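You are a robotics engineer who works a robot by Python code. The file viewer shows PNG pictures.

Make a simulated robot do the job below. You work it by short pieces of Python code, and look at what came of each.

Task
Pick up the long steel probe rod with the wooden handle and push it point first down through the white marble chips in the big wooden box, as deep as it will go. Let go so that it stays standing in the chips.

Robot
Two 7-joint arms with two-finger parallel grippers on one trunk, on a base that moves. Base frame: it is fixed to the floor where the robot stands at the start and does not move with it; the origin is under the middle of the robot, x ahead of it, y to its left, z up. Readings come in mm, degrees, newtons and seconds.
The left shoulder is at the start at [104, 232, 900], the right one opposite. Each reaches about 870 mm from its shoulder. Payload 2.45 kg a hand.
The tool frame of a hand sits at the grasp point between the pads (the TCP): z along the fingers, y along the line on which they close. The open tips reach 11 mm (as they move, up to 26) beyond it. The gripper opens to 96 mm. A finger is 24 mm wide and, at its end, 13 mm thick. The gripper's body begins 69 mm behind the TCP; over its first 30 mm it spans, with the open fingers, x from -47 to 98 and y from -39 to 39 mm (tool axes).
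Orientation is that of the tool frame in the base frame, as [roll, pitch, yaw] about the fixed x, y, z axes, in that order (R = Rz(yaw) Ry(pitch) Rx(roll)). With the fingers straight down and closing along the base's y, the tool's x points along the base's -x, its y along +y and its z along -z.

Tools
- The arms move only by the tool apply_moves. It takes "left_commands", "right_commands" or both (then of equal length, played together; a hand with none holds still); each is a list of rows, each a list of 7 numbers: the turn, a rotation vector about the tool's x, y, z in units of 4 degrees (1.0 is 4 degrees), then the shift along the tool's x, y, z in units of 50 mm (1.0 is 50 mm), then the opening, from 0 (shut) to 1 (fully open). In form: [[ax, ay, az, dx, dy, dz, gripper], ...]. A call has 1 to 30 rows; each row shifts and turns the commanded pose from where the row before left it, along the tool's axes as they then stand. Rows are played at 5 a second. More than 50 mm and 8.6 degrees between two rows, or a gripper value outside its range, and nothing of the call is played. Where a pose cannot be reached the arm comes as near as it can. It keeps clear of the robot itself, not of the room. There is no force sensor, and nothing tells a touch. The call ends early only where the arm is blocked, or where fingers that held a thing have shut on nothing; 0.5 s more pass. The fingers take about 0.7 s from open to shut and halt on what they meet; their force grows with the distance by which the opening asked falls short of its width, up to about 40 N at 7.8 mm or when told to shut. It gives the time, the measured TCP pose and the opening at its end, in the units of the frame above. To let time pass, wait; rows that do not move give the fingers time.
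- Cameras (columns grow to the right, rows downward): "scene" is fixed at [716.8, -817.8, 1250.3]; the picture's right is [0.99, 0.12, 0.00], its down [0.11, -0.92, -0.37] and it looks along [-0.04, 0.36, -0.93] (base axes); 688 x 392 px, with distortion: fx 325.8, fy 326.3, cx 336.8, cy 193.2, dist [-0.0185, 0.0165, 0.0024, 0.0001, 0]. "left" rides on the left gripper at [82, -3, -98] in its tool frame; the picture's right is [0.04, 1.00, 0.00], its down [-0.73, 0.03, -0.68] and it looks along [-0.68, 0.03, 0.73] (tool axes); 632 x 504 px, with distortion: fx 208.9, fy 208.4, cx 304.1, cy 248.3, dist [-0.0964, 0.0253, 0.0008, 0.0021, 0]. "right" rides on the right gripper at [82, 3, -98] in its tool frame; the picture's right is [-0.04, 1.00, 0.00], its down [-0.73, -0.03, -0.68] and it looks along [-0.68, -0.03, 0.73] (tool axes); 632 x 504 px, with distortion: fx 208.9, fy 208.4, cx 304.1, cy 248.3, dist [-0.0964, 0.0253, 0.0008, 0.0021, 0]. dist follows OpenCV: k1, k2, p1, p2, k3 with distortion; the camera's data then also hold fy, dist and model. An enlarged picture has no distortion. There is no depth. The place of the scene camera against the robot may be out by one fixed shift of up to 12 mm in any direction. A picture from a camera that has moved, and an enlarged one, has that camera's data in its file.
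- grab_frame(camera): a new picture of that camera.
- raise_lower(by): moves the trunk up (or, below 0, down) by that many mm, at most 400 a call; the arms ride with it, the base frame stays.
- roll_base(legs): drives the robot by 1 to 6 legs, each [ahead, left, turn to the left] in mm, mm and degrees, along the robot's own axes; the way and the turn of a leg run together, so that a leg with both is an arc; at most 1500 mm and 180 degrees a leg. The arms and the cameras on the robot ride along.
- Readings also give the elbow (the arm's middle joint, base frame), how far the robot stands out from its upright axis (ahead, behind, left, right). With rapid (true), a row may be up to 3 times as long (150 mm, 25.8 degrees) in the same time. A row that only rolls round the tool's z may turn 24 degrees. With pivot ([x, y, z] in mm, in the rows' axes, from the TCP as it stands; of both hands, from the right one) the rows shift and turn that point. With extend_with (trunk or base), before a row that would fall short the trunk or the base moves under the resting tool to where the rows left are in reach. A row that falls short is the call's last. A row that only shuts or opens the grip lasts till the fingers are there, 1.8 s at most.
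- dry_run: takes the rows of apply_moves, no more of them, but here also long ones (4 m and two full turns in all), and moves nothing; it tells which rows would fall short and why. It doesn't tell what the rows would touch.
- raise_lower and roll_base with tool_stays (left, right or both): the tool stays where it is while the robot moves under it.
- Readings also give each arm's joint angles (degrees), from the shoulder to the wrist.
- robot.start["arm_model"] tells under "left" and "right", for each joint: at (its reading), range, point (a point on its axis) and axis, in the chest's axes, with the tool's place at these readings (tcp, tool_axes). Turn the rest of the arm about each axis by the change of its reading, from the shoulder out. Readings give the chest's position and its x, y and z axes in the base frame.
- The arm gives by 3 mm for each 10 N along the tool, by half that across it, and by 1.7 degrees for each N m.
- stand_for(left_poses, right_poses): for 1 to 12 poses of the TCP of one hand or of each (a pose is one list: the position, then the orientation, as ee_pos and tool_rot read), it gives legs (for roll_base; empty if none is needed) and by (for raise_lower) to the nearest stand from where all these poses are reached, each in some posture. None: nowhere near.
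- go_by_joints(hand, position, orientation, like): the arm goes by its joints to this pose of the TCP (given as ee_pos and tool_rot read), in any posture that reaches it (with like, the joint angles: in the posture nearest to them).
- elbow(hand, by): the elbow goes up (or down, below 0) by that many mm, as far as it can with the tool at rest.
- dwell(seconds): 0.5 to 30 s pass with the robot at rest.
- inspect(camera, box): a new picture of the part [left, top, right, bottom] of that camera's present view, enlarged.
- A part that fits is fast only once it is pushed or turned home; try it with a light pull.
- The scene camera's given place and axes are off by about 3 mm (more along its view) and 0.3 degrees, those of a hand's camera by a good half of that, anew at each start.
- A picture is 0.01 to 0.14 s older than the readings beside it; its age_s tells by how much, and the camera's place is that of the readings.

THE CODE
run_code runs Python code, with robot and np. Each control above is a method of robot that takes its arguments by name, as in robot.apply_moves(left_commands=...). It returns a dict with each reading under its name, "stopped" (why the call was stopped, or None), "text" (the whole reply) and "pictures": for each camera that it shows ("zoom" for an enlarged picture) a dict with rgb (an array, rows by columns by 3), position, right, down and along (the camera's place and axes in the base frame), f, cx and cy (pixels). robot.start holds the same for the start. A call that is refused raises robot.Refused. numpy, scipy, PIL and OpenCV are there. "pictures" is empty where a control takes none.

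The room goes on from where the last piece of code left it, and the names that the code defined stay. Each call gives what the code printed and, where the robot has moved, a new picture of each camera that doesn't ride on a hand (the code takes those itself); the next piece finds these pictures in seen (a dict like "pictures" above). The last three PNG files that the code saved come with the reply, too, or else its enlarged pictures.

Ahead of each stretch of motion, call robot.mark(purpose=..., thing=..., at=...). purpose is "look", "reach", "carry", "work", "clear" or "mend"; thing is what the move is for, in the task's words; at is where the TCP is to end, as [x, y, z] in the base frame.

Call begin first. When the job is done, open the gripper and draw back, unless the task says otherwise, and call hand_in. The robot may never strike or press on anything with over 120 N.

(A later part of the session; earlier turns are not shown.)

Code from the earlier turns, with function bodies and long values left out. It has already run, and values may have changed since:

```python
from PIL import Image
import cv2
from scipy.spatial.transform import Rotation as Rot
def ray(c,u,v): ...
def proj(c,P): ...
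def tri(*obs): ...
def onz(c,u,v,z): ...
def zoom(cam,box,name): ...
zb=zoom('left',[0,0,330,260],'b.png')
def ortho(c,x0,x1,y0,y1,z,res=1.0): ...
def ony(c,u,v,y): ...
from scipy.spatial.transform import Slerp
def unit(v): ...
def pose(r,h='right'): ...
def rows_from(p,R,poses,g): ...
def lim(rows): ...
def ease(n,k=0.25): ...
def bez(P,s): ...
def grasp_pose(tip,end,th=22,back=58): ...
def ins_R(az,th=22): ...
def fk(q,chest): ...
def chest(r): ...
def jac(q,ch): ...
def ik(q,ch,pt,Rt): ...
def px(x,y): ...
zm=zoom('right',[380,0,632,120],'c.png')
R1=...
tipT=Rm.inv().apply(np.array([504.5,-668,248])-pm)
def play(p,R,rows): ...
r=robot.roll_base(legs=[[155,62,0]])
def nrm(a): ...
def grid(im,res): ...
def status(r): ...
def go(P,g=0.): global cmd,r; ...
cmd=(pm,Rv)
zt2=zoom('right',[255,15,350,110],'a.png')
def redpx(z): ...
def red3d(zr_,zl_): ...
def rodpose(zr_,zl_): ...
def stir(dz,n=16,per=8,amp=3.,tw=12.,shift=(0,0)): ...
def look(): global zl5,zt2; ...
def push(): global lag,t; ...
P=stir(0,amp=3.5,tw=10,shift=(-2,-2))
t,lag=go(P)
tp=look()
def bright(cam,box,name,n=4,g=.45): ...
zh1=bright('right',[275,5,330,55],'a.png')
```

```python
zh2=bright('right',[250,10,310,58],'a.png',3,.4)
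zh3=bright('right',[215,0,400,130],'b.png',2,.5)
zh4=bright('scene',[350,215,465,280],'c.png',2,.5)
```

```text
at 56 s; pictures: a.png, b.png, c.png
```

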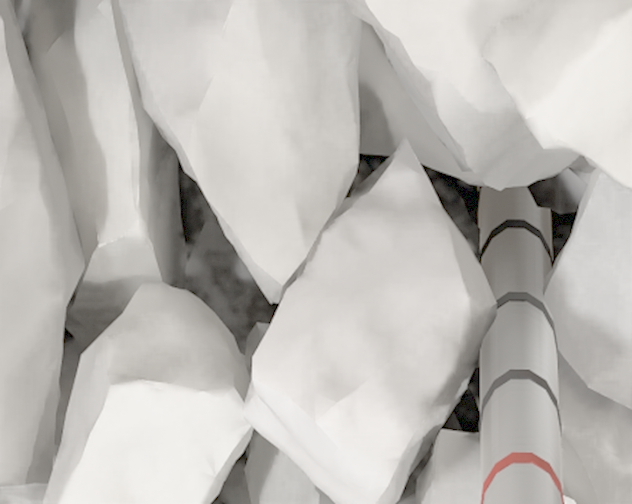

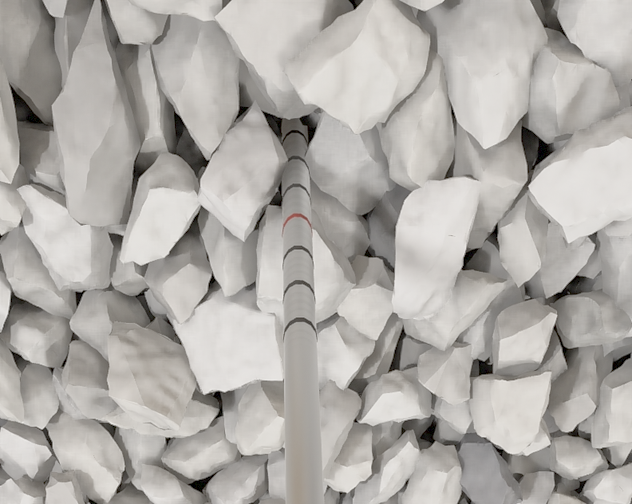

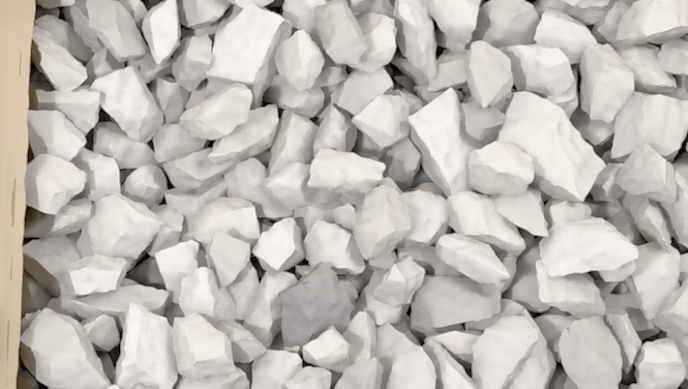

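```python
tipT=tipT*(np.linalg.norm(tipT)-2.3)/np.linalg.norm(tipT)
def hop(dx,dy,up,down):
    p,R=cmd;D=np.array([dx,dy,0.]);Z=np.array([0,0,1.])
    return [(p+D*a+Z*h,R) for a,h in((0,up*.5),(.15,up),(.6,up),(1,up-down*.12),(1,up-down*.4),(1,up-down*.7),(1,up-down))]
t,lag=go(hop(-9,-13,18,20));tp=look()
```

```text
t 60.9 tip [ 831.3 -454.4  150. ] lag [ 3.1 -0.  13.7] rot [ 0.5 -1.4  0.1] w 29.2 None [240.6, 61.8, 907.5] [149.9, 62.7, -0.3]
red [ 829.4 -449.6  249. ] [0.6, 0.6] in tool [ 89.7   5.6 211.5] len 229.8 ang 23.0 tip [ 831.6 -445.9  150.1] tcp [ 824.2 -458.2  478.6] tilt 2.5
at 62 s; pictures: scene, a.png, b.png, c.png
```

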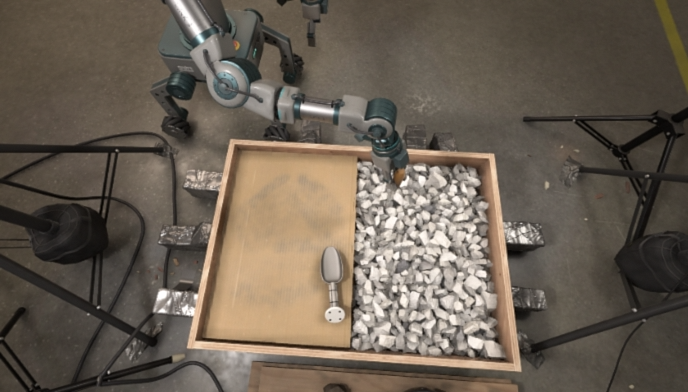

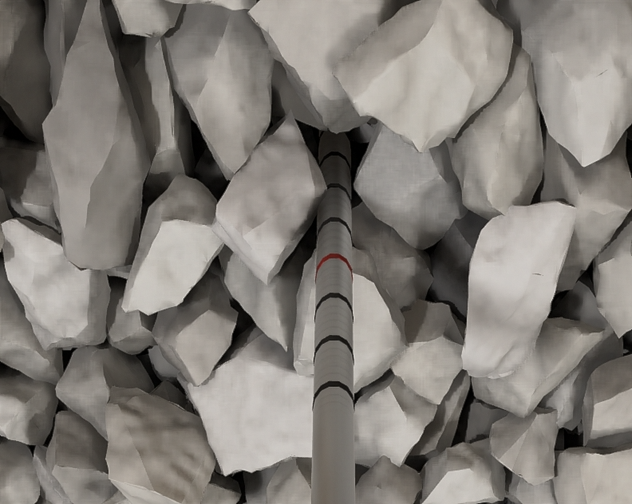

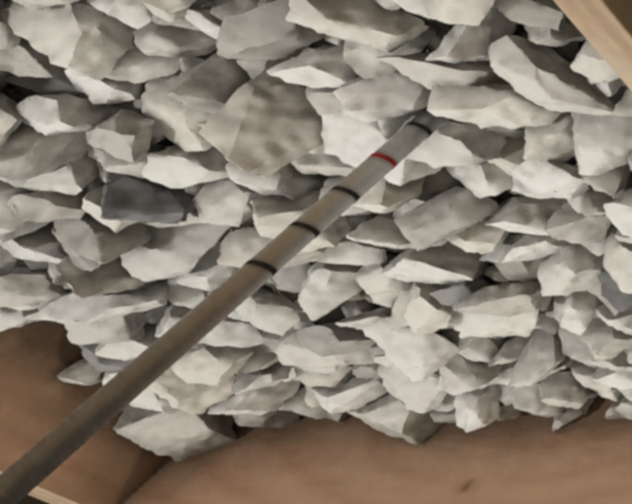

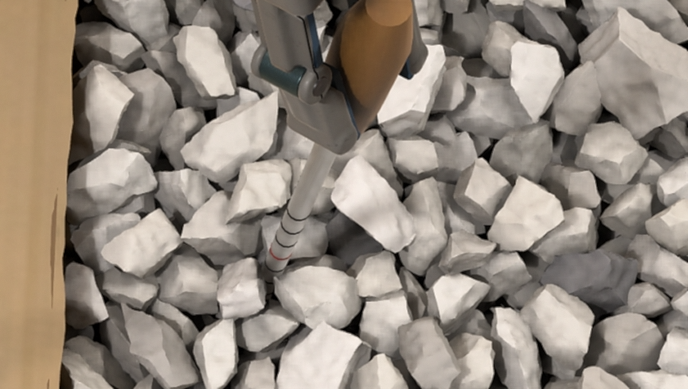

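```python
P=stir(3,n=22,per=10,amp=6.5,tw=10,shift=(9,13));rows=rows_from(*cmd,P,0.);L=lim(rows);print(L);tx=robot.dry_run(right_commands=rows)['text'];print(tx)
if tx.startswith('every') and L[0]<8.6:
    t,lag=go(P);tp=look()
```

```text
(np.float64(7.77), np.float64(25.7), 22)
every row is in reach
t 70.4 tip [ 827.9 -447.5  132.6] lag [ 1.9  0.9 -0.6] rot [-0.8  0.5 -0.1] w 28.8 None [244.4, 59.7, 906.1] [149.9, 62.6, -0.3]
red [ 830.7 -451.1  231.9] [0.7, 0.7] in tool [ 83.   -2.2 214. ] len 229.5 ang 21.2 tip [ 830.1 -454.   132.9] tcp [ 832.  -444.3  461.3] tilt 1.7
at 71 s; pictures: scene, a.png, b.png, c.png
```

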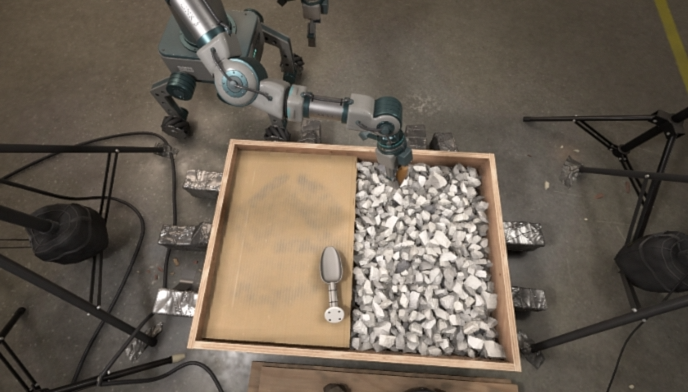

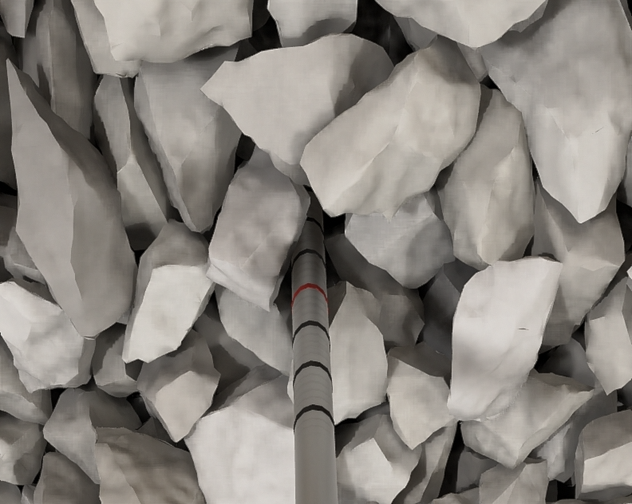

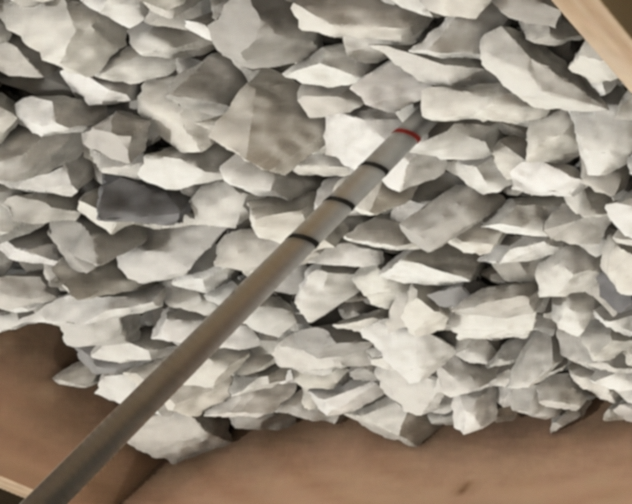

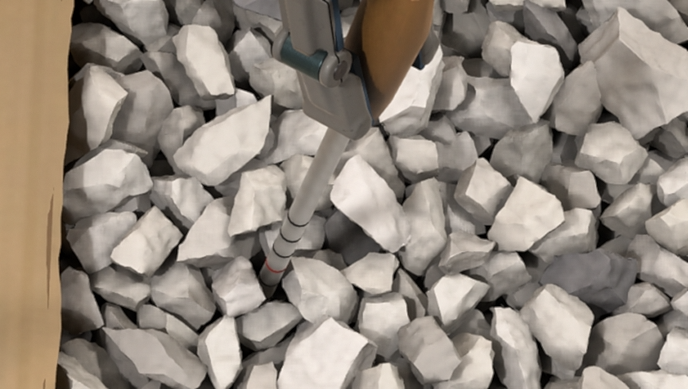

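```python
p,R=cmd
t,lag=go([(p+np.array([-2,-7,-20.])*s,R) for s in(.3,.6,.85,1)])
if lag[2]<6:push()
tp=look()
```

```text
t 75.6 tip [ 830.6 -452.2  120.9] lag [2.3 1.  7.7] rot [-0.4 -0.2 -0.1] w 28.8 None [242.6, 61.6, 906.1] [149.9, 62.6, -0.3]
red [ 829.2 -456.5  220.5] [1.1, 1.1] in tool [ 85.   -3.9 212.8] len 229.2 ang 21.8 tip [ 828.7 -458.8  121.5] tcp [ 830.4 -451.2  449.6] tilt 1.4
at 76 s; pictures: scene, a.png, b.png, c.png
```

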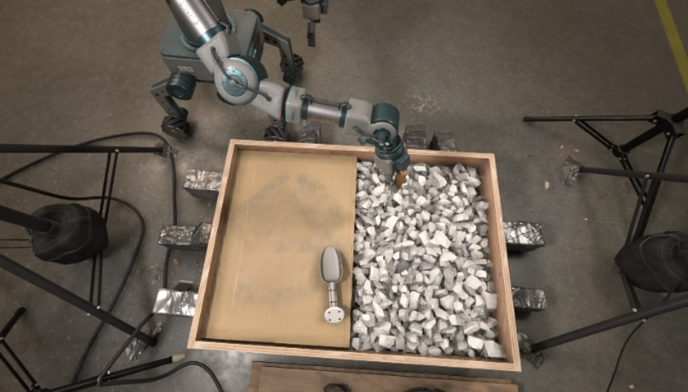

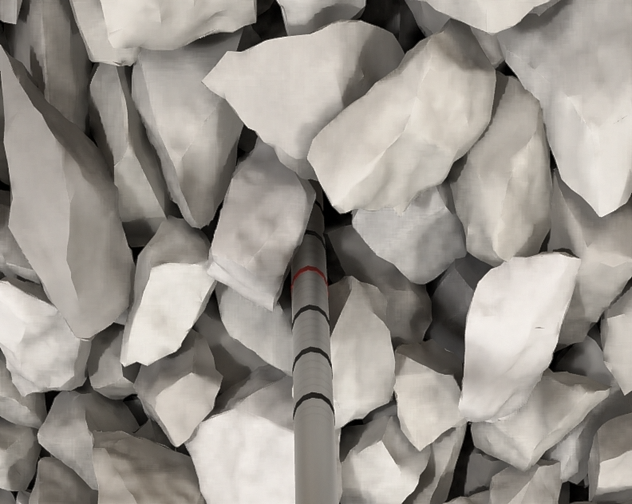

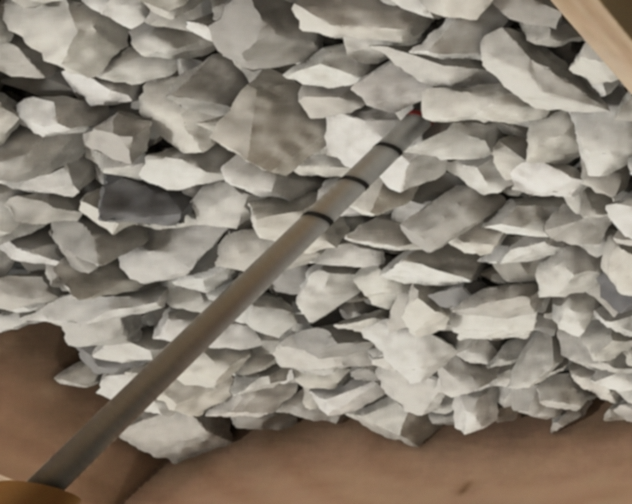

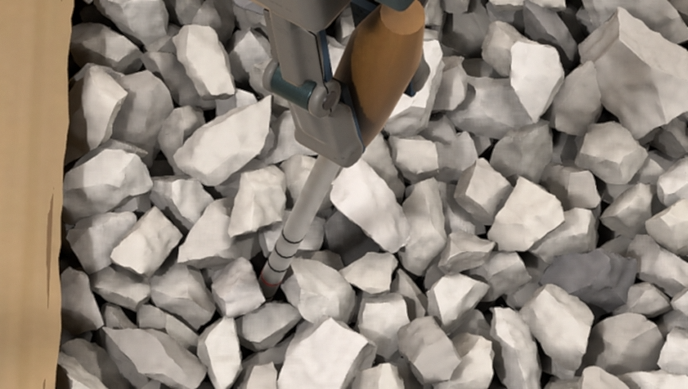

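```python
p,R=cmd
t,lag=go([(p+np.array([-1,-5,-9.])*s,R) for s in(.5,1)])
tp=look()
```

```text
t 80.4 tip [ 837.2 -459.1  120.5] lag [ 4.8  0.8 16.3] rot [-0.7 -1.1 -0.2] w 28.4 None [240.9, 62.3, 907.6] [149.9, 62.6, -0.3]
red [ 830.1 -457.2  220.6] [1.5, 1.5] in tool [ 91.   -1.7 209.7] len 228.6 ang 23.5 tip [ 829.3 -457.5  121.6] tcp [ 831.9 -456.4  449.2] tilt 0.5
at 81 s; pictures: scene, a.png, b.png, c.png
```

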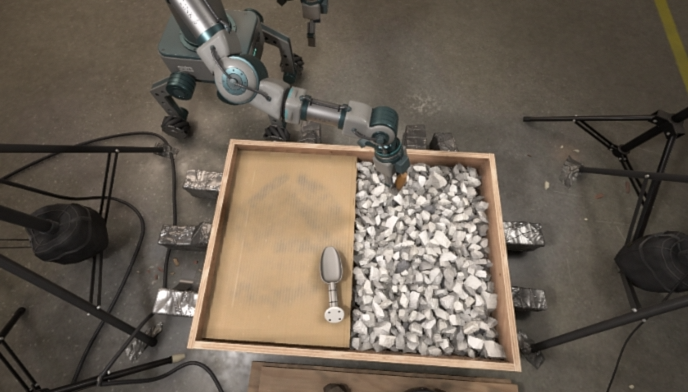

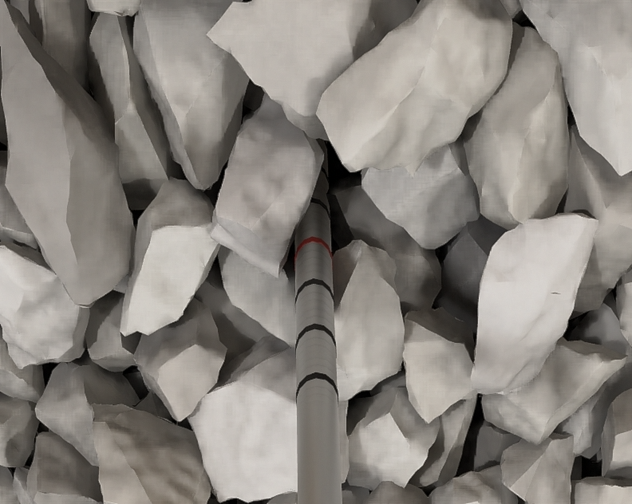

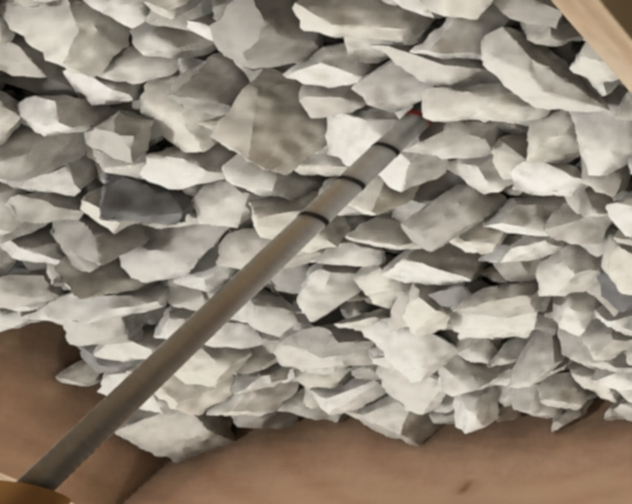

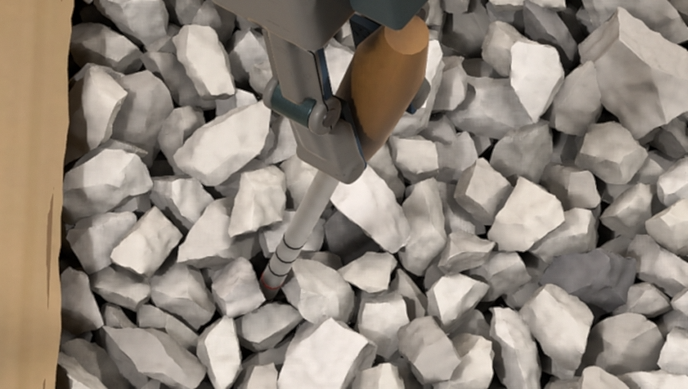

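```python
p,R=cmd;pu=p+np.array([2,0,15.])
pclear=pu+np.array([-75,50,125.])
robot.mark(purpose='clear',thing='let go of the probe rod standing in the chips',at=[float(v) for v in pclear.round()])
P=[(p+(pu-p)*s,R) for s in(.45,.85,1)]+[(pu+[0,0,.3*i],R) for i in range(1,7)]
t,lag=go(P,[0,0,0,.3,.4,.52,.66,.82,1.])
R6=robot.grab_frame(camera='right')['pictures']['right'];Image.fromarray(R6['rgb']).save('a.png')
zl6=zoom('left',[0,245,130,345],'b.png');zs6=zoom('scene',[345,150,445,225],'c.png')
```

```text
t 84.2 tip [ 829.7 -458.1  120.5] lag [ 2.3  0.8 -0.5] rot [-0.5  0.1  0.1] w 96.0 None [245.7, 59.7, 906.1] [149.9, 62.6, -0.3]
at 85 s; pictures: scene, a.png, b.png, c.png
```

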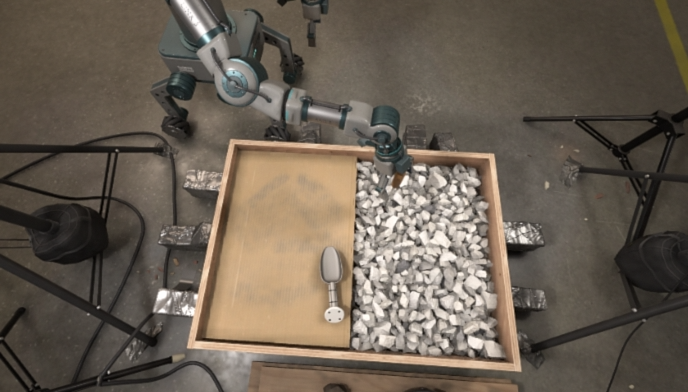

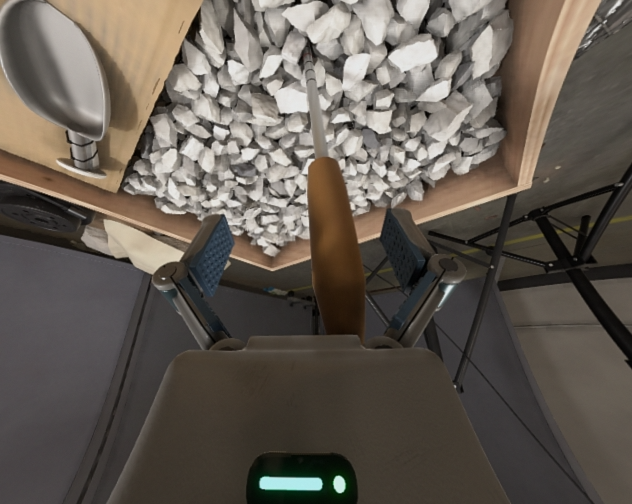

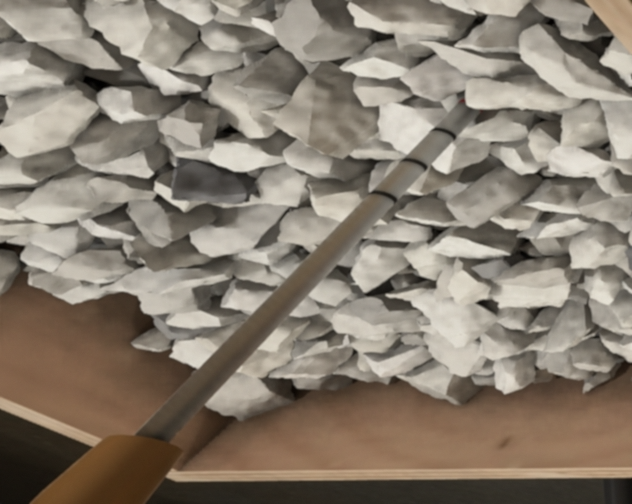

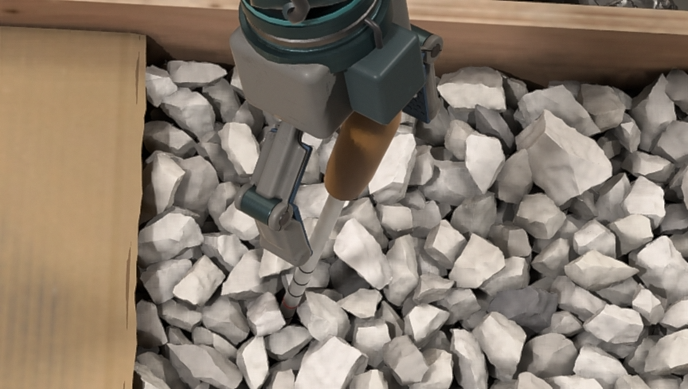

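```python
zr7=zoom('right',[260,130,420,350],'a.png');zl7=zoom('left',[0,245,130,345],'b.png')
R7=robot.grab_frame(camera='right')['pictures']['right']
fe,e=tri((R6,323.5,166),(zl6,148,440));print(fe,e)
tp0=np.array([829.3,-457.5,121.5]);d=unit(fe-tp0);print('len',np.linalg.norm(fe-tp0),'tilt',np.degrees(np.arccos(d[2])),d)
pm,Rm=pose(r);print('end in tool',Rm.inv().apply(tp0+d*390-pm),'mid',Rm.inv().apply(tp0+d*330-pm))
print(np.abs(R7['rgb'][150:330,300:370].astype(float)-R6['rgb'][150:330,300:370]).mean())
```

```text
[ 834.7 -443.4  394.9] [0.9, 0.9]
len 273.8165992046501 tilt 3.1609821323354033 [0.01972123 0.05149432 0.99847855]
end in tool [-17.46209194  18.16538717 -59.70268987] mid [ 4.34871387 15.53616051 -3.86922395]
6.986084656084656
at 89 s; pictures: a.png, b.png
```

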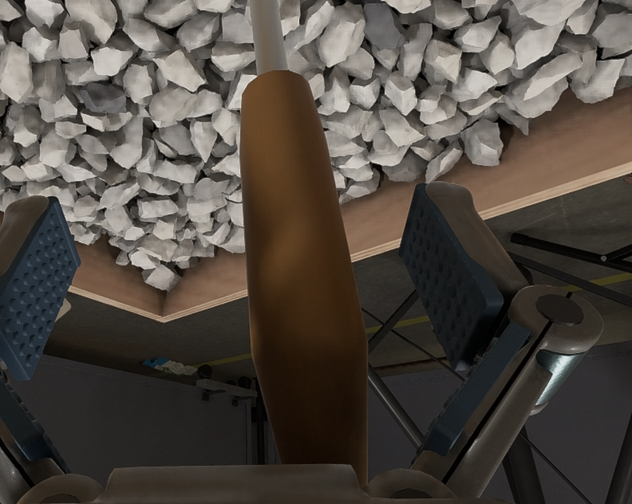

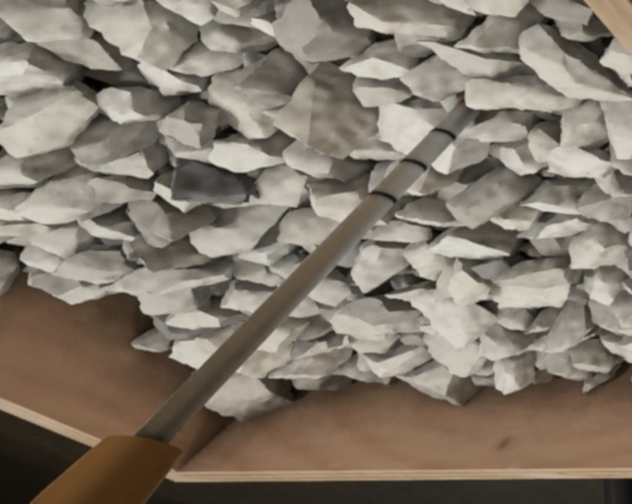

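```python
def handle_xy():
    z=robot.inspect(camera='left',box=[0,245,130,345])['pictures']['zoom'];a=z['rgb'].astype(float)
    m=(a[...,0]>2.2*a[...,2])&(a[...,0]>50);m[:470]=0;v,u=np.nonzero(m);return np.array([u.mean(),v.mean()])
h0=handle_xy()
p,R=cmd;p1=p+R.apply([0,10,0])+[0,0,28]
t,lag=go([(p+(p1-p)*s,R) for s in(.25,.6,1)],1.)
h1=handle_xy();print(h0,h1)
if np.linalg.norm(h1-h0)<12:
    t,lag=go([(bez([p1,p1+[-10,8,60],pclear],s),R) for s in ease(7,.3)],1.)
    print(handle_xy())
R8=robot.grab_frame(camera='right')['pictures']['right'];Image.fromarray(R8['rgb']).save('a.png')
zl8=zoom('left',[0,245,130,345],'b.png');zs8=zoom('scene',[320,120,470,225],'c.png')
```

```text
t 93.9 tip [ 835.2 -450.4  148.2] lag [ 2.1  0.3 -0.8] rot [-0.5  0.1  0.1] w 96.0 None [245.8, 59.7, 906.1] [149.9, 62.6, -0.3]
[101.98736665 486.8158338 ] [165.0585547  486.79520137]
at 95 s; pictures: scene, a.png, b.png, c.png
```

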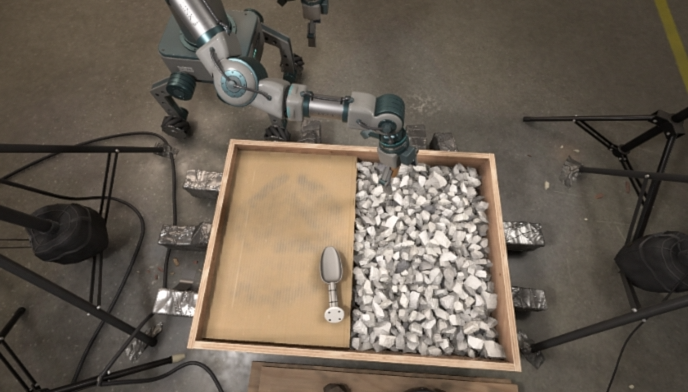

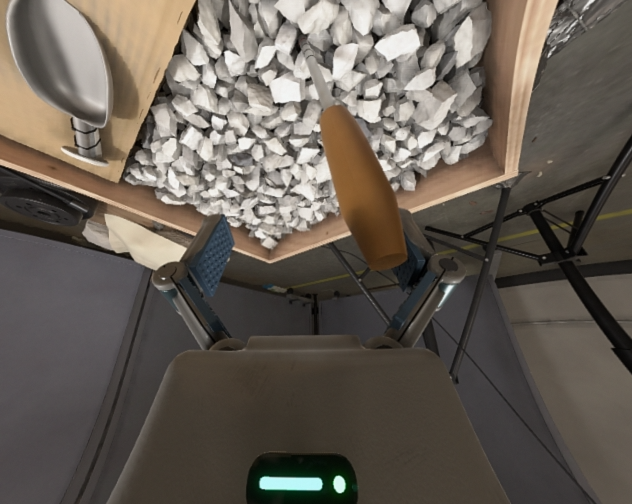

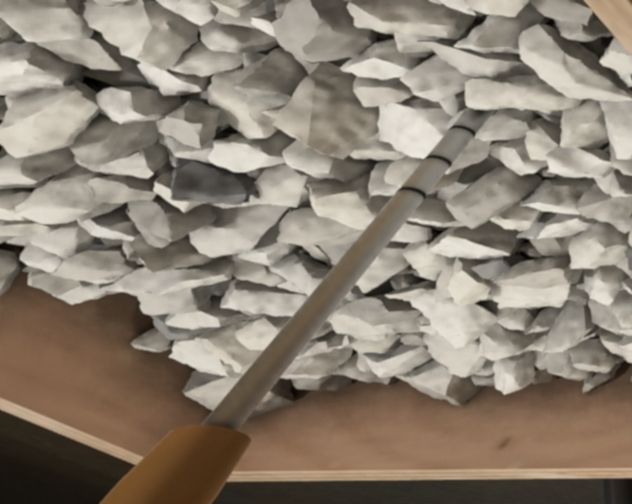

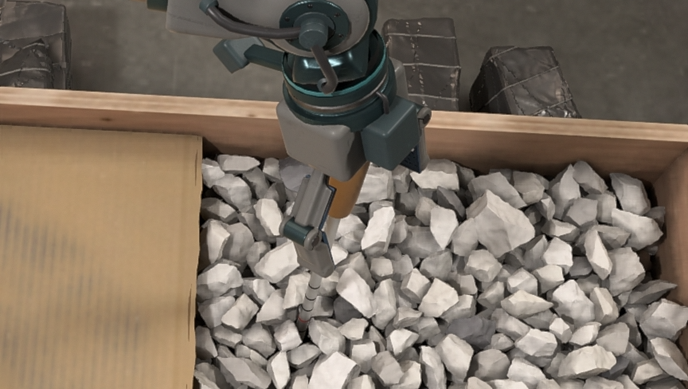

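```python
fe,e=tri((R8,335,118),(zl8,220,431));print(fe,e)
mk,e=tri((R8,313,63),(zl8,413,190));print(mk,e)
d=unit(fe-tp0);print('len',np.linalg.norm(fe-tp0),'tilt',np.degrees(np.arccos(d[2])),d,unit(fe-mk))
pm,Rm=pose(r);print('end in tool',Rm.inv().apply(tp0+d*390-pm),'mid',Rm.inv().apply(tp0+d*350-pm))
print(handle_xy())
zr9=zoom('right',[290,90,480,340],'a.png');zr10=bright('right',[255,0,365,100],'b.png',1,.7);zs9=zoom('scene',[365,135,435,195],'c.png')
print(handle_xy())
```

```text
[ 832.8 -418.9  390.6] [0.3, 0.3]
[ 832.3 -436.6  273.2] [1.8, 1.8]
len 271.87684712016215 tilt 8.195922447395212 [0.01287348 0.14197605 0.98978638] [0.00421131 0.14908045 0.9888161 ]
end in tool [ 15.00991867  36.40754294 -39.52282832] mid [27.30200228 31.84088191 -1.7332757 ]
[242.35992218 486.65842135]
[242.30606566 486.65191987]
at 99 s; pictures: a.png, b.png, c.png
```

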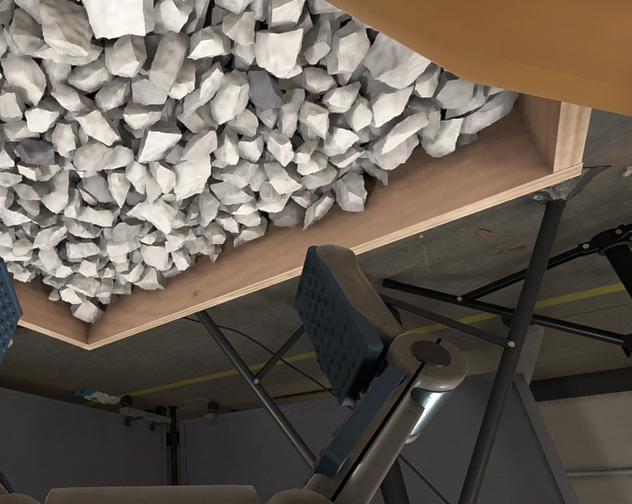

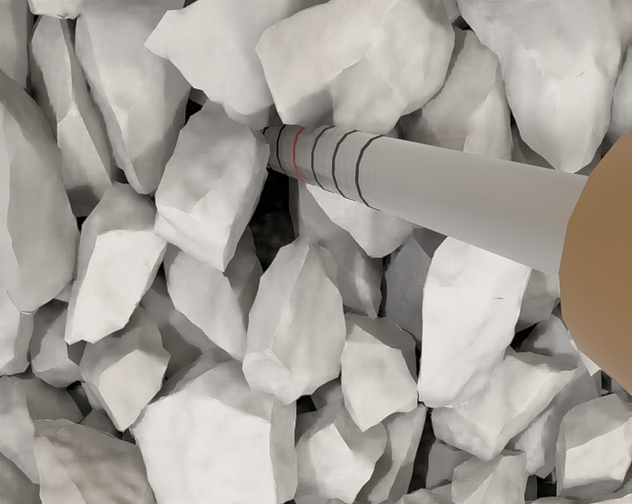

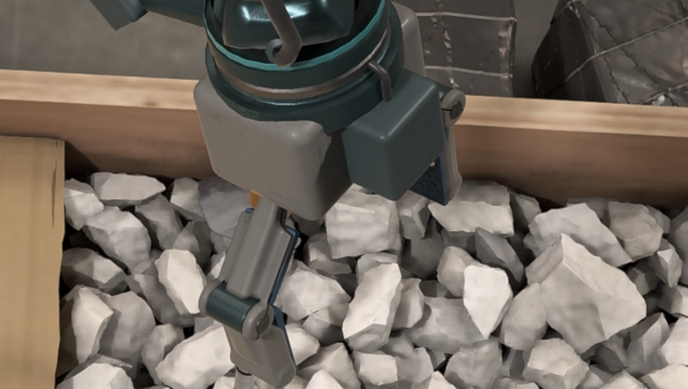

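```python
R9=robot.grab_frame(camera='right')['pictures']['right'];Image.fromarray(R9['rgb']).save('a.png')
zl9=zoom('left',[0,250,150,400],'b.png');zs9=zoom('scene',[340,140,450,225],'c.png');print(handle_xy())
```

```text
[242.60310852 486.67110741]
at 103 s; pictures: a.png, b.png, c.png
```

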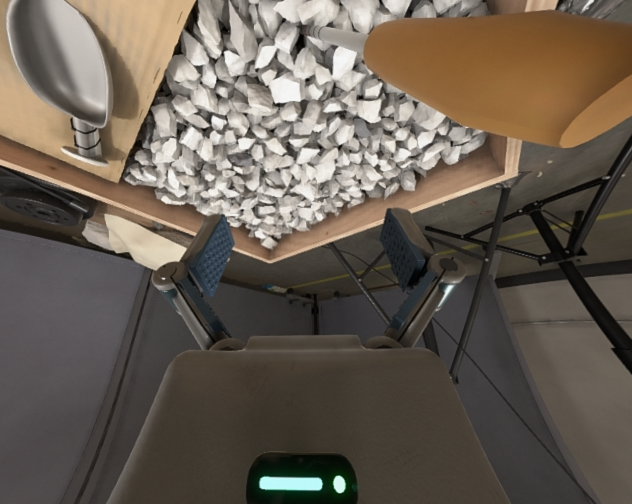

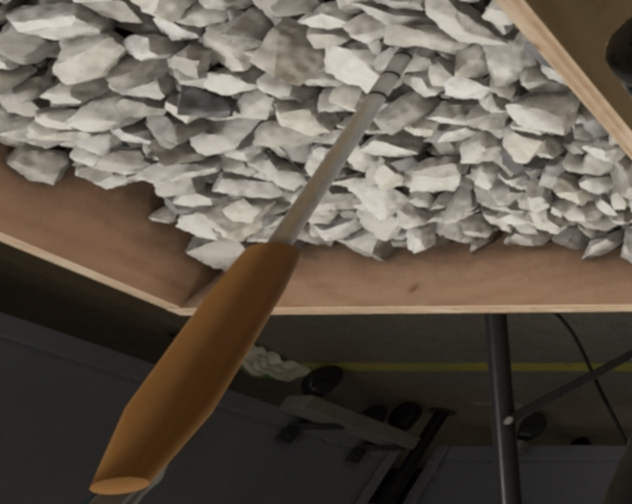

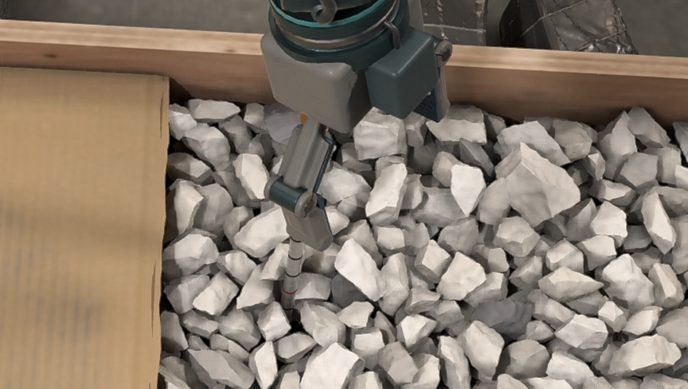

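```python
fe,e=tri((R9,381,46),(zl9,276,251));print(fe,e)
mk,e=tri((zr10,385,172),(zl9,379,94));print(mk,e)
en,e=tri((R9,612,112),(zl9,119,485));print(en,e)
d=unit(en-mk);print('tilt',np.degrees(np.arccos(d[2])),d,unit(fe-mk),'tip',mk-159*d,np.linalg.norm(en-mk))
pm,Rm=pose(r);print('end in tool',Rm.inv().apply(en-pm),'ferr',Rm.inv().apply(fe-pm))
print(r['text'])
zr11=bright('right',[270,0,340,60],'a.png',1,.5);zs11=bright('scene',[365,185,415,220],'b.png',1,.6)
print(handle_xy())
```

```text
[ 814.2 -376.6  382.6] [0.2, 0.2]
[ 821.7 -414.   268.2] [0.9, 0.9]
[ 809.3 -343.   489.2] [1.5, 1.5]
tilt 18.062690184180934 [-0.05334344  0.30543424  0.95071784] [-0.06219331  0.3101373   0.94865528] tip [ 830.18160763 -462.56404367  117.03586406] 232.4559313074201
end in tool [ 72.14832964  70.73880473 -43.31489394] ferr [90.7988632  47.03110275 64.41918825]
time_s: 93.9
left_ee_pos: [537.0, 54.1, 447.3]
left_tool_rot: [179.9, -0.1, -179.9]
left_grip_width: 96.0
left_joint angles: [29.9, -1.3, -43.1, 108.0, 3.2, -112.9, 44.3]
left_elbow: [314.7, 266.1, 562.6]
right_ee_pos: [836.9, -448.7, 476.9]
right_tool_rot: [-179.4, 22.1, 145.3]
right_grip_width: 96.0
right_joint angles: [62.3, 37.3, -23.7, 59.0, 30.3, -71.7, 34.8]
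right_elbow: [454.0, -370.1, 695.3]
right joints allow a turn about the tool's z of: [190.0, -220.0]
trunk travel left (down, up): [-75.0, 492.0]
robot x, y, heading: [149.9, 62.6, -0.3]
stands out: [729.0, 306.0, 297.0, 569.0]
chest position: [245.8, 59.7, 906.1]
chest axes: [[0.9112, 0.001, -0.4119], [0.0001, 1.0, 0.0026], [0.4119, -0.0024, 0.9112]]
[242.79888579 486.66462396]
at 107 s; pictures: a.png, b.png
```

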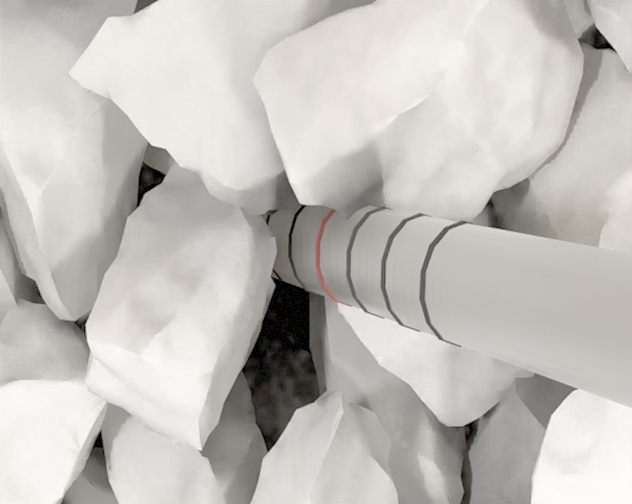

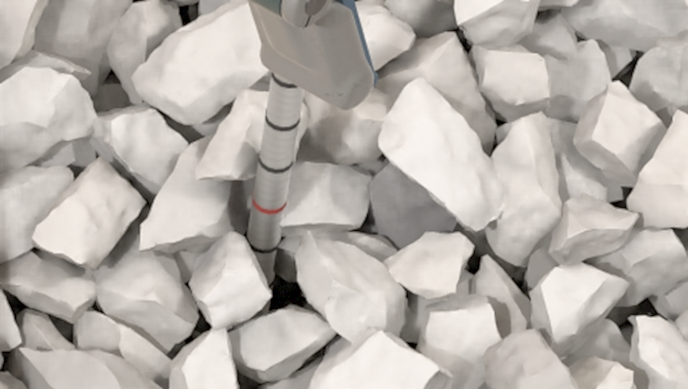

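```python
redw=mk-60*d
o,dr=ray(zs11,267,206);pp=o+dr*((redw-o)@dr);off=pp-redw;print('scene off',off)
zs11c=dict(zs11);zs11c['position']=zs11['position']-off
ims=[]
for cam in(zt2,zr10,zs11c):
    row=[]
    for z in(200,220):
        im=ortho(cam,770,890,-515,-395,z,.3);im=((im/255.)**(.6 if cam is zt2 else 1)*255).astype('u1').copy()
        c=(int((829.5-770)/.3),int((-395+458.5)/.3))
        cv2.circle(im,c,20,(255,0,0),1);cv2.circle(im,c,int((6+(z-121)*.14)/.3),(0,200,0),1);cv2.putText(im,str(z),(5,15),0,.5,(255,0,0),1)
        row.append(im)
    ims.append(np.vstack(row))
Image.fromarray(np.hstack(ims)).save('a.png')
for nm,a,b_ in (('left stone east',(275,280),(272,292)),('left stone south',(200,448),(228,328)),('left stone west',(86,365),(190,298)),('right stone north',(335,393),(305,233)),('ne stone se',(450,426),(365,228))):
    print(nm,tri((zr11,*a),(zs11c,*b_)))
```

```text
scene off [4.07471675 0.78995582 0.73402103]
left stone east (array([ 829.6, -449.3,  179.6]), [2.2, 2.2])
left stone south (array([ 822.8, -468.6,  205.3]), [6.6, 6.6])
left stone west (array([ 804.3, -469.5,  227.2]), [1.9, 1.9])
right stone north (array([ 835.2, -442.4,  217.8]), [1.0, 1.0])
ne stone se (array([ 855.3, -432.4,  200.4]), [1.1, 1.1])
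at 107 s; pictures: a.png
```

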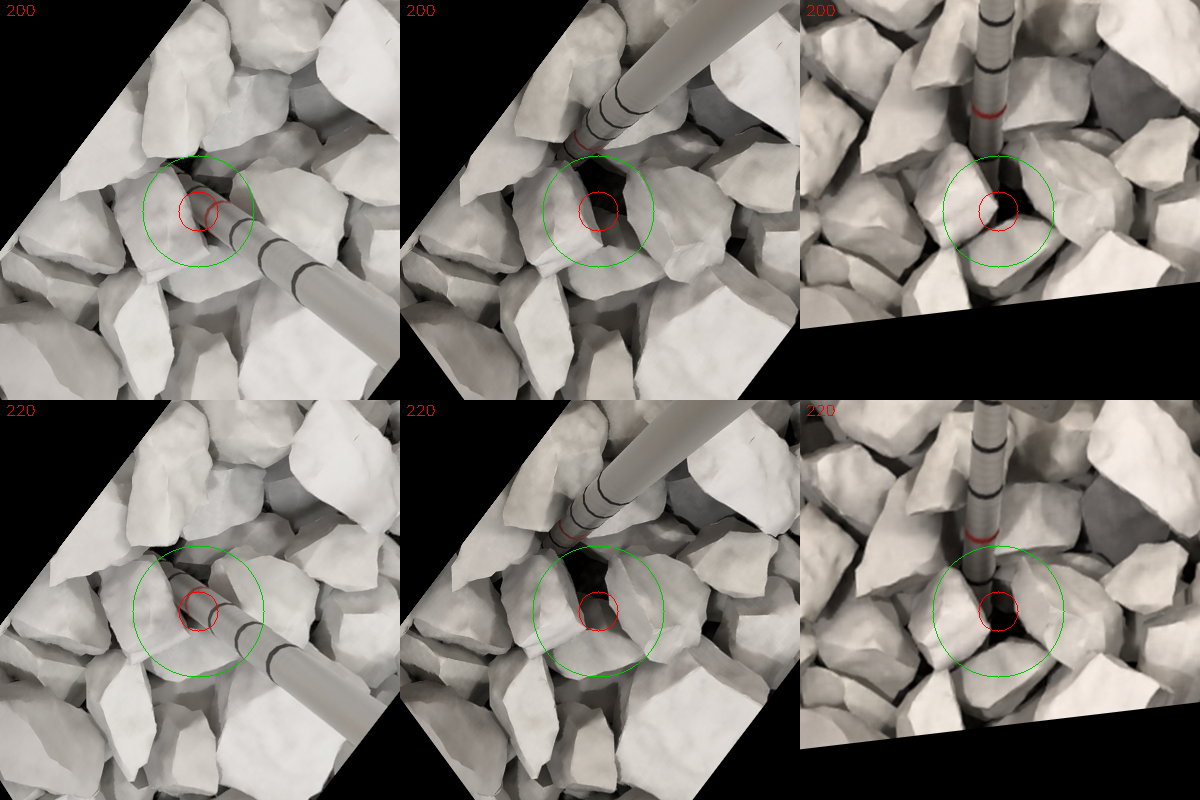

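```python
def leanR(u):
    u=unit(u);ax=np.cross([0,0,1],u);return Rot.from_rotvec(unit(ax)*np.arccos(u[2]))
print(handle_xy())
Rb=ins_R(-20,28);Rg2=leanR(d)*Rb;pg2=en-42*d
p,R=cmd;e0=R.inv().apply(en-p);e1=Rg2.inv().apply(en-pg2);sl=Slerp([0,1],Rot.concatenate([R,Rg2]))
P=[]
for s in ease(10,.3):
    Q=sl(min(1,s));P.append((en-Q.apply(bez([e0,[72,-8,-36],e1],s)),Q))
    print(Q.inv().apply(en-P[-1][0]).round(0),Q.inv().apply(en-60*d-P[-1][0]).round(0))
tp1=np.array([829.8,-460.5,121.]);Lr=np.linalg.norm(pg2-tp1);uf=unit([0.032,-0.074,1])
P2=[]
for s in ease(11,.35):
    u=unit(d+(uf-d)*s);P2.append((tp1+u*(Lr-3*min(1,s*4)),leanR(u)*Rb))
rows=rows_from(p,R,P+P2,1.);L=lim(rows);tx=robot.dry_run(right_commands=rows)['text'];print(L,tx,Lr,pg2,P2[-1][0])
if tx.startswith('every') and L[0]<8.6:
    robot.mark(purpose='mend',thing='set the leaning probe rod upright in the chips',at=[float(v) for v in P2[-1][0].round()])
    t,lag=go(P,1.)
    R10=robot.grab_frame(camera='right')['pictures']['right'];Image.fromarray(R10['rgb']).save('a.png');zl10=zoom('left',[0,250,150,400],'b.png')
```

```text
[242.91701593 486.6459905 ]
[ 71.  68. -41.] [81. 56. 17.]
[ 71.  58. -40.] [82. 46. 17.]
[ 67.  42. -39.] [81. 31. 18.]
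[ 60.  26. -38.] [77. 17. 19.]
[ 49.  14. -38.] [68.  7. 19.]
[ 34.   6. -37.] [56.  0. 18.]
[ 15.   1. -37.] [40. -3. 18.]
[ -3.  -1. -37.] [24. -2. 17.]
[-15.  -0. -37.] [12. -1. 16.]
[-20.  -0. -37.] [ 8. -0. 16.]
(np.float64(3.83), np.float64(19.1), 21) every row is in reach 345.0372224290152 [ 811.54042466 -355.82823795  449.26985088] [ 840.70979173 -485.72889337  461.93099142]
t 112.9 tip [ 861.9 -466.8  143.9] lag [ 1.1 -0.2  0.1] rot [-0.2 -0.1 -0.2] w 96.0 None [245.4, 60.1, 906.6] [149.9, 62.6, -0.3]
at 113 s; pictures: scene, a.png, b.png
```

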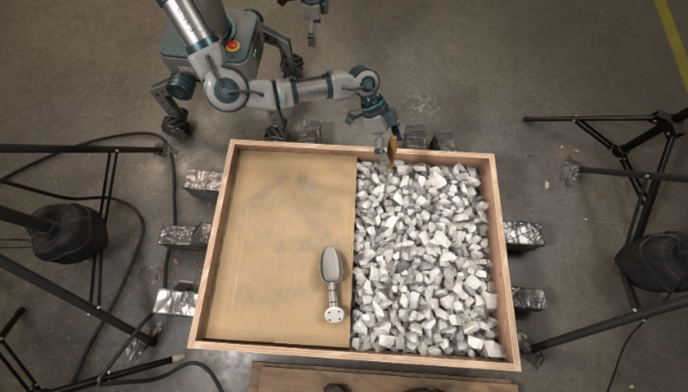

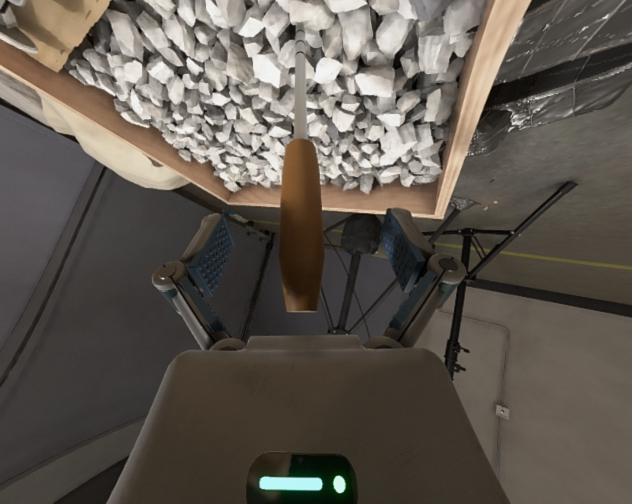

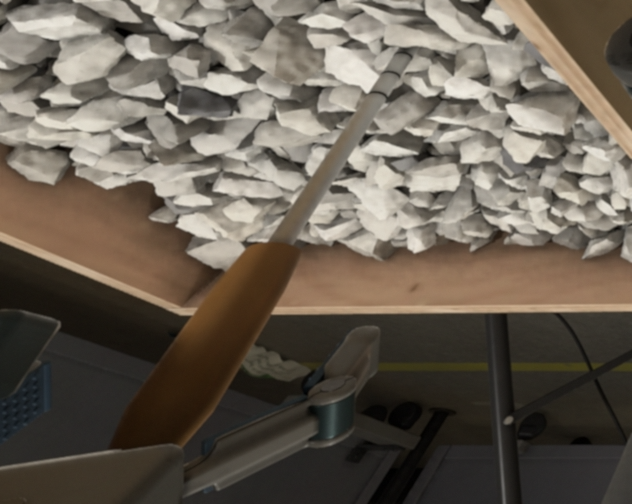

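```python
tipT=Rg2.inv().apply(tp1-pg2)
t,lag=go([cmd]+P2,0.)
zr12=bright('right',[255,0,350,85],'a.png',1,.65);zl12=zoom('left',[0,245,130,345],'b.png');zs12=bright('scene',[365,185,425,225],'c.png',1,.7)
pm,Rm=pose(r);print(pm)
```

```text
t 120.6 tip [ 831.9 -456.8  121.1] lag [1.  1.4 3. ] rot [ 0.2 -0.2 -0.1] w 28.5 None [243.5, 60.2, 905.9] [149.9, 62.6, -0.3]
[ 841.7 -484.3  464.9]
at 121 s; pictures: scene, a.png, b.png, c.png
```

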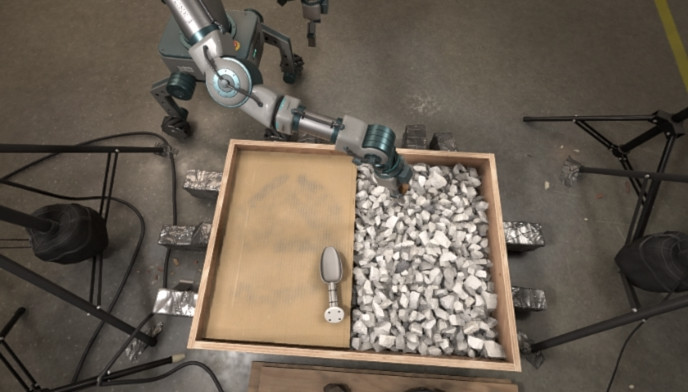

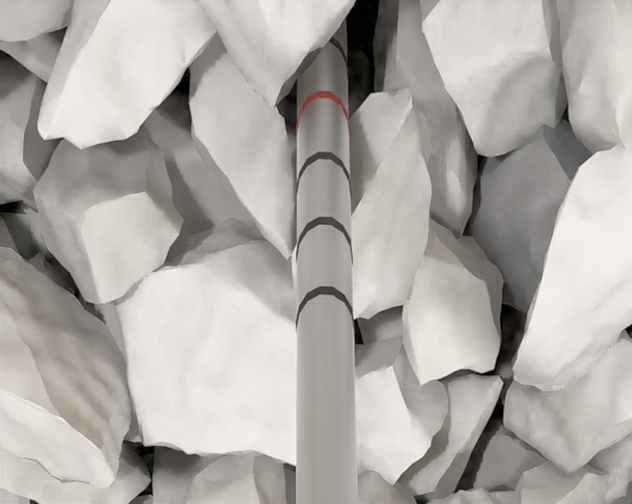

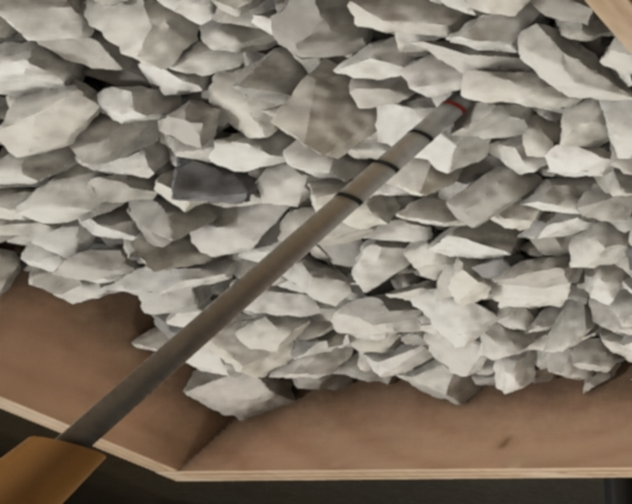

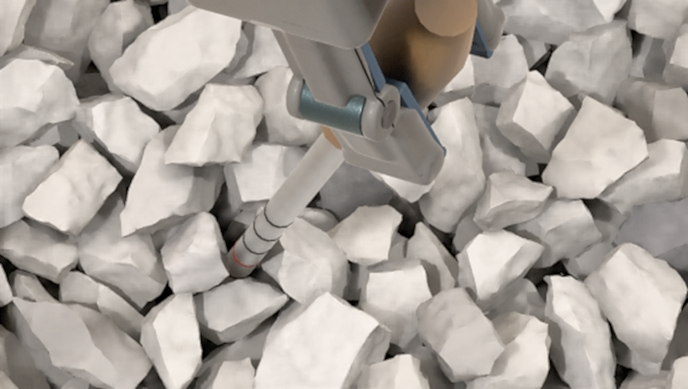

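```python
tp=rodpose(zr12,zl12);h0=handle_xy()
p,R=cmd
pclear=p+np.array([-110,60,120.])
robot.mark(purpose='clear',thing='let go of the probe rod standing in the chips',at=[float(v) for v in pclear.round()])
P=[(p+[0,0,h],R) for h in(1.5,2.5,2.7,2.9,3.1,3.3,3.5,3.7)]
t,lag=go(P,[0,.3,.36,.43,.52,.64,.8,1.])
h1=handle_xy();print(h0,h1)
R11=robot.grab_frame(camera='right')['pictures']['right'];Image.fromarray(R11['rgb']).save('a.png')
zl13=zoom('left',[0,245,130,345],'b.png');zr13=bright('right',[255,0,350,85],'c.png',1,.65);print(handle_xy())
```

```text
red [ 831.  -461.3  219.6] [0.6, 0.6] in tool [120.1   2.3 215.4] len 246.6 ang 29.1 tip [ 826.7 -452.1  121.1] tcp [ 841.7 -484.3  464.9] tilt 5.9
t 127.9 tip [ 832.6 -459.7  120.9] lag [ 1.4 -0.8 -0.8] rot [ 0.1 -0.3  0. ] w 96.2 None [243.8, 59.6, 907.8] [149.9, 62.6, -0.3]
[ 38.65142857 485.35619048] [ 91.92770035 486.88646922]
[ 94.06905594 486.86334499]
at 129 s; pictures: scene, a.png, b.png, c.png
```

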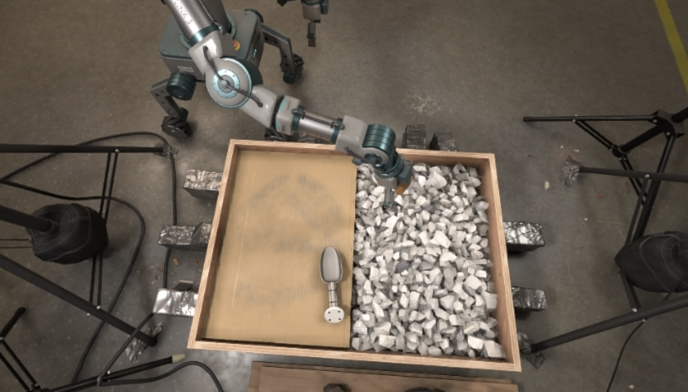

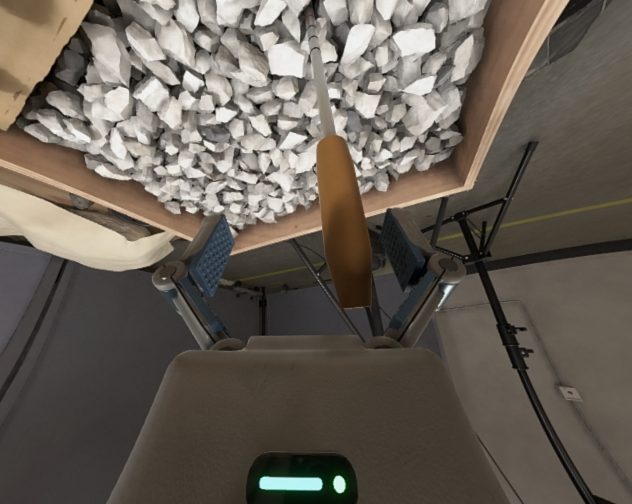

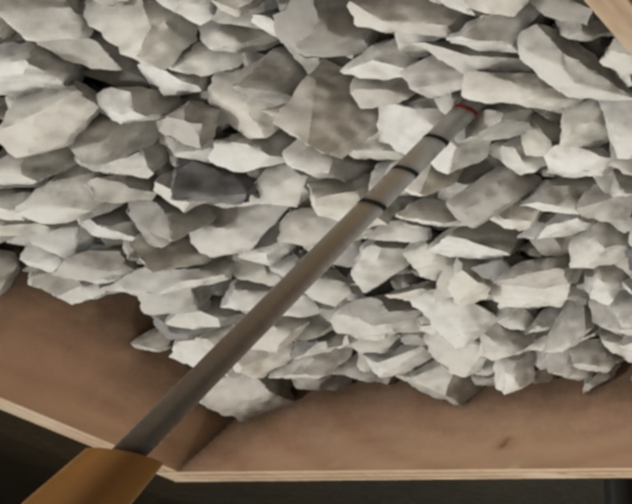

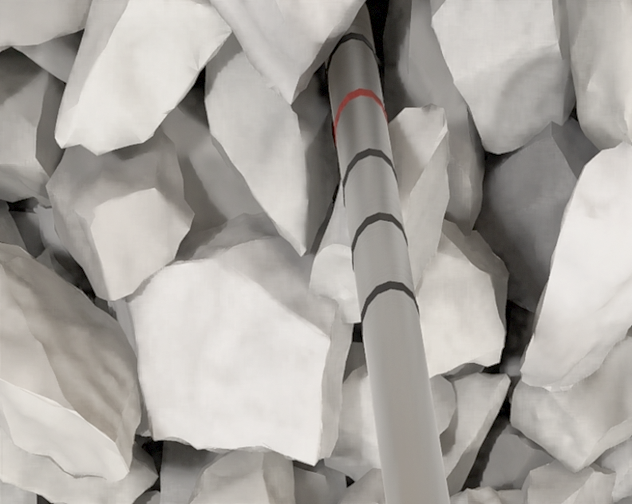

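```python
import time
print(handle_xy())
R12=robot.grab_frame(camera='right')['pictures']['right'];Image.fromarray(R12['rgb']).save('a.png')
zl14=zoom('left',[0,245,130,345],'b.png');zr14=robot.inspect(camera='right',box=[255,0,350,85])['pictures']['zoom'];zs14=bright('scene',[365,175,435,225],'c.png',1,.7)
print(red3d(zr13,zl13),tri((R11,331,144),(zl13,128,454)));print(red3d(zr14,zl14))
print(handle_xy())
```

```text
[ 94.14143776 486.8515488 ]
(array([ 832.8, -456. ,  220. ]), [1.0, 1.0]) (array([ 845.2, -460.7,  395.3]), [0.2, 0.2])
(array([ 833.1, -456. ,  219.7]), [0.8, 0.8])
[ 95.9238653  486.87818448]
at 133 s; pictures: a.png, b.png, c.png
```

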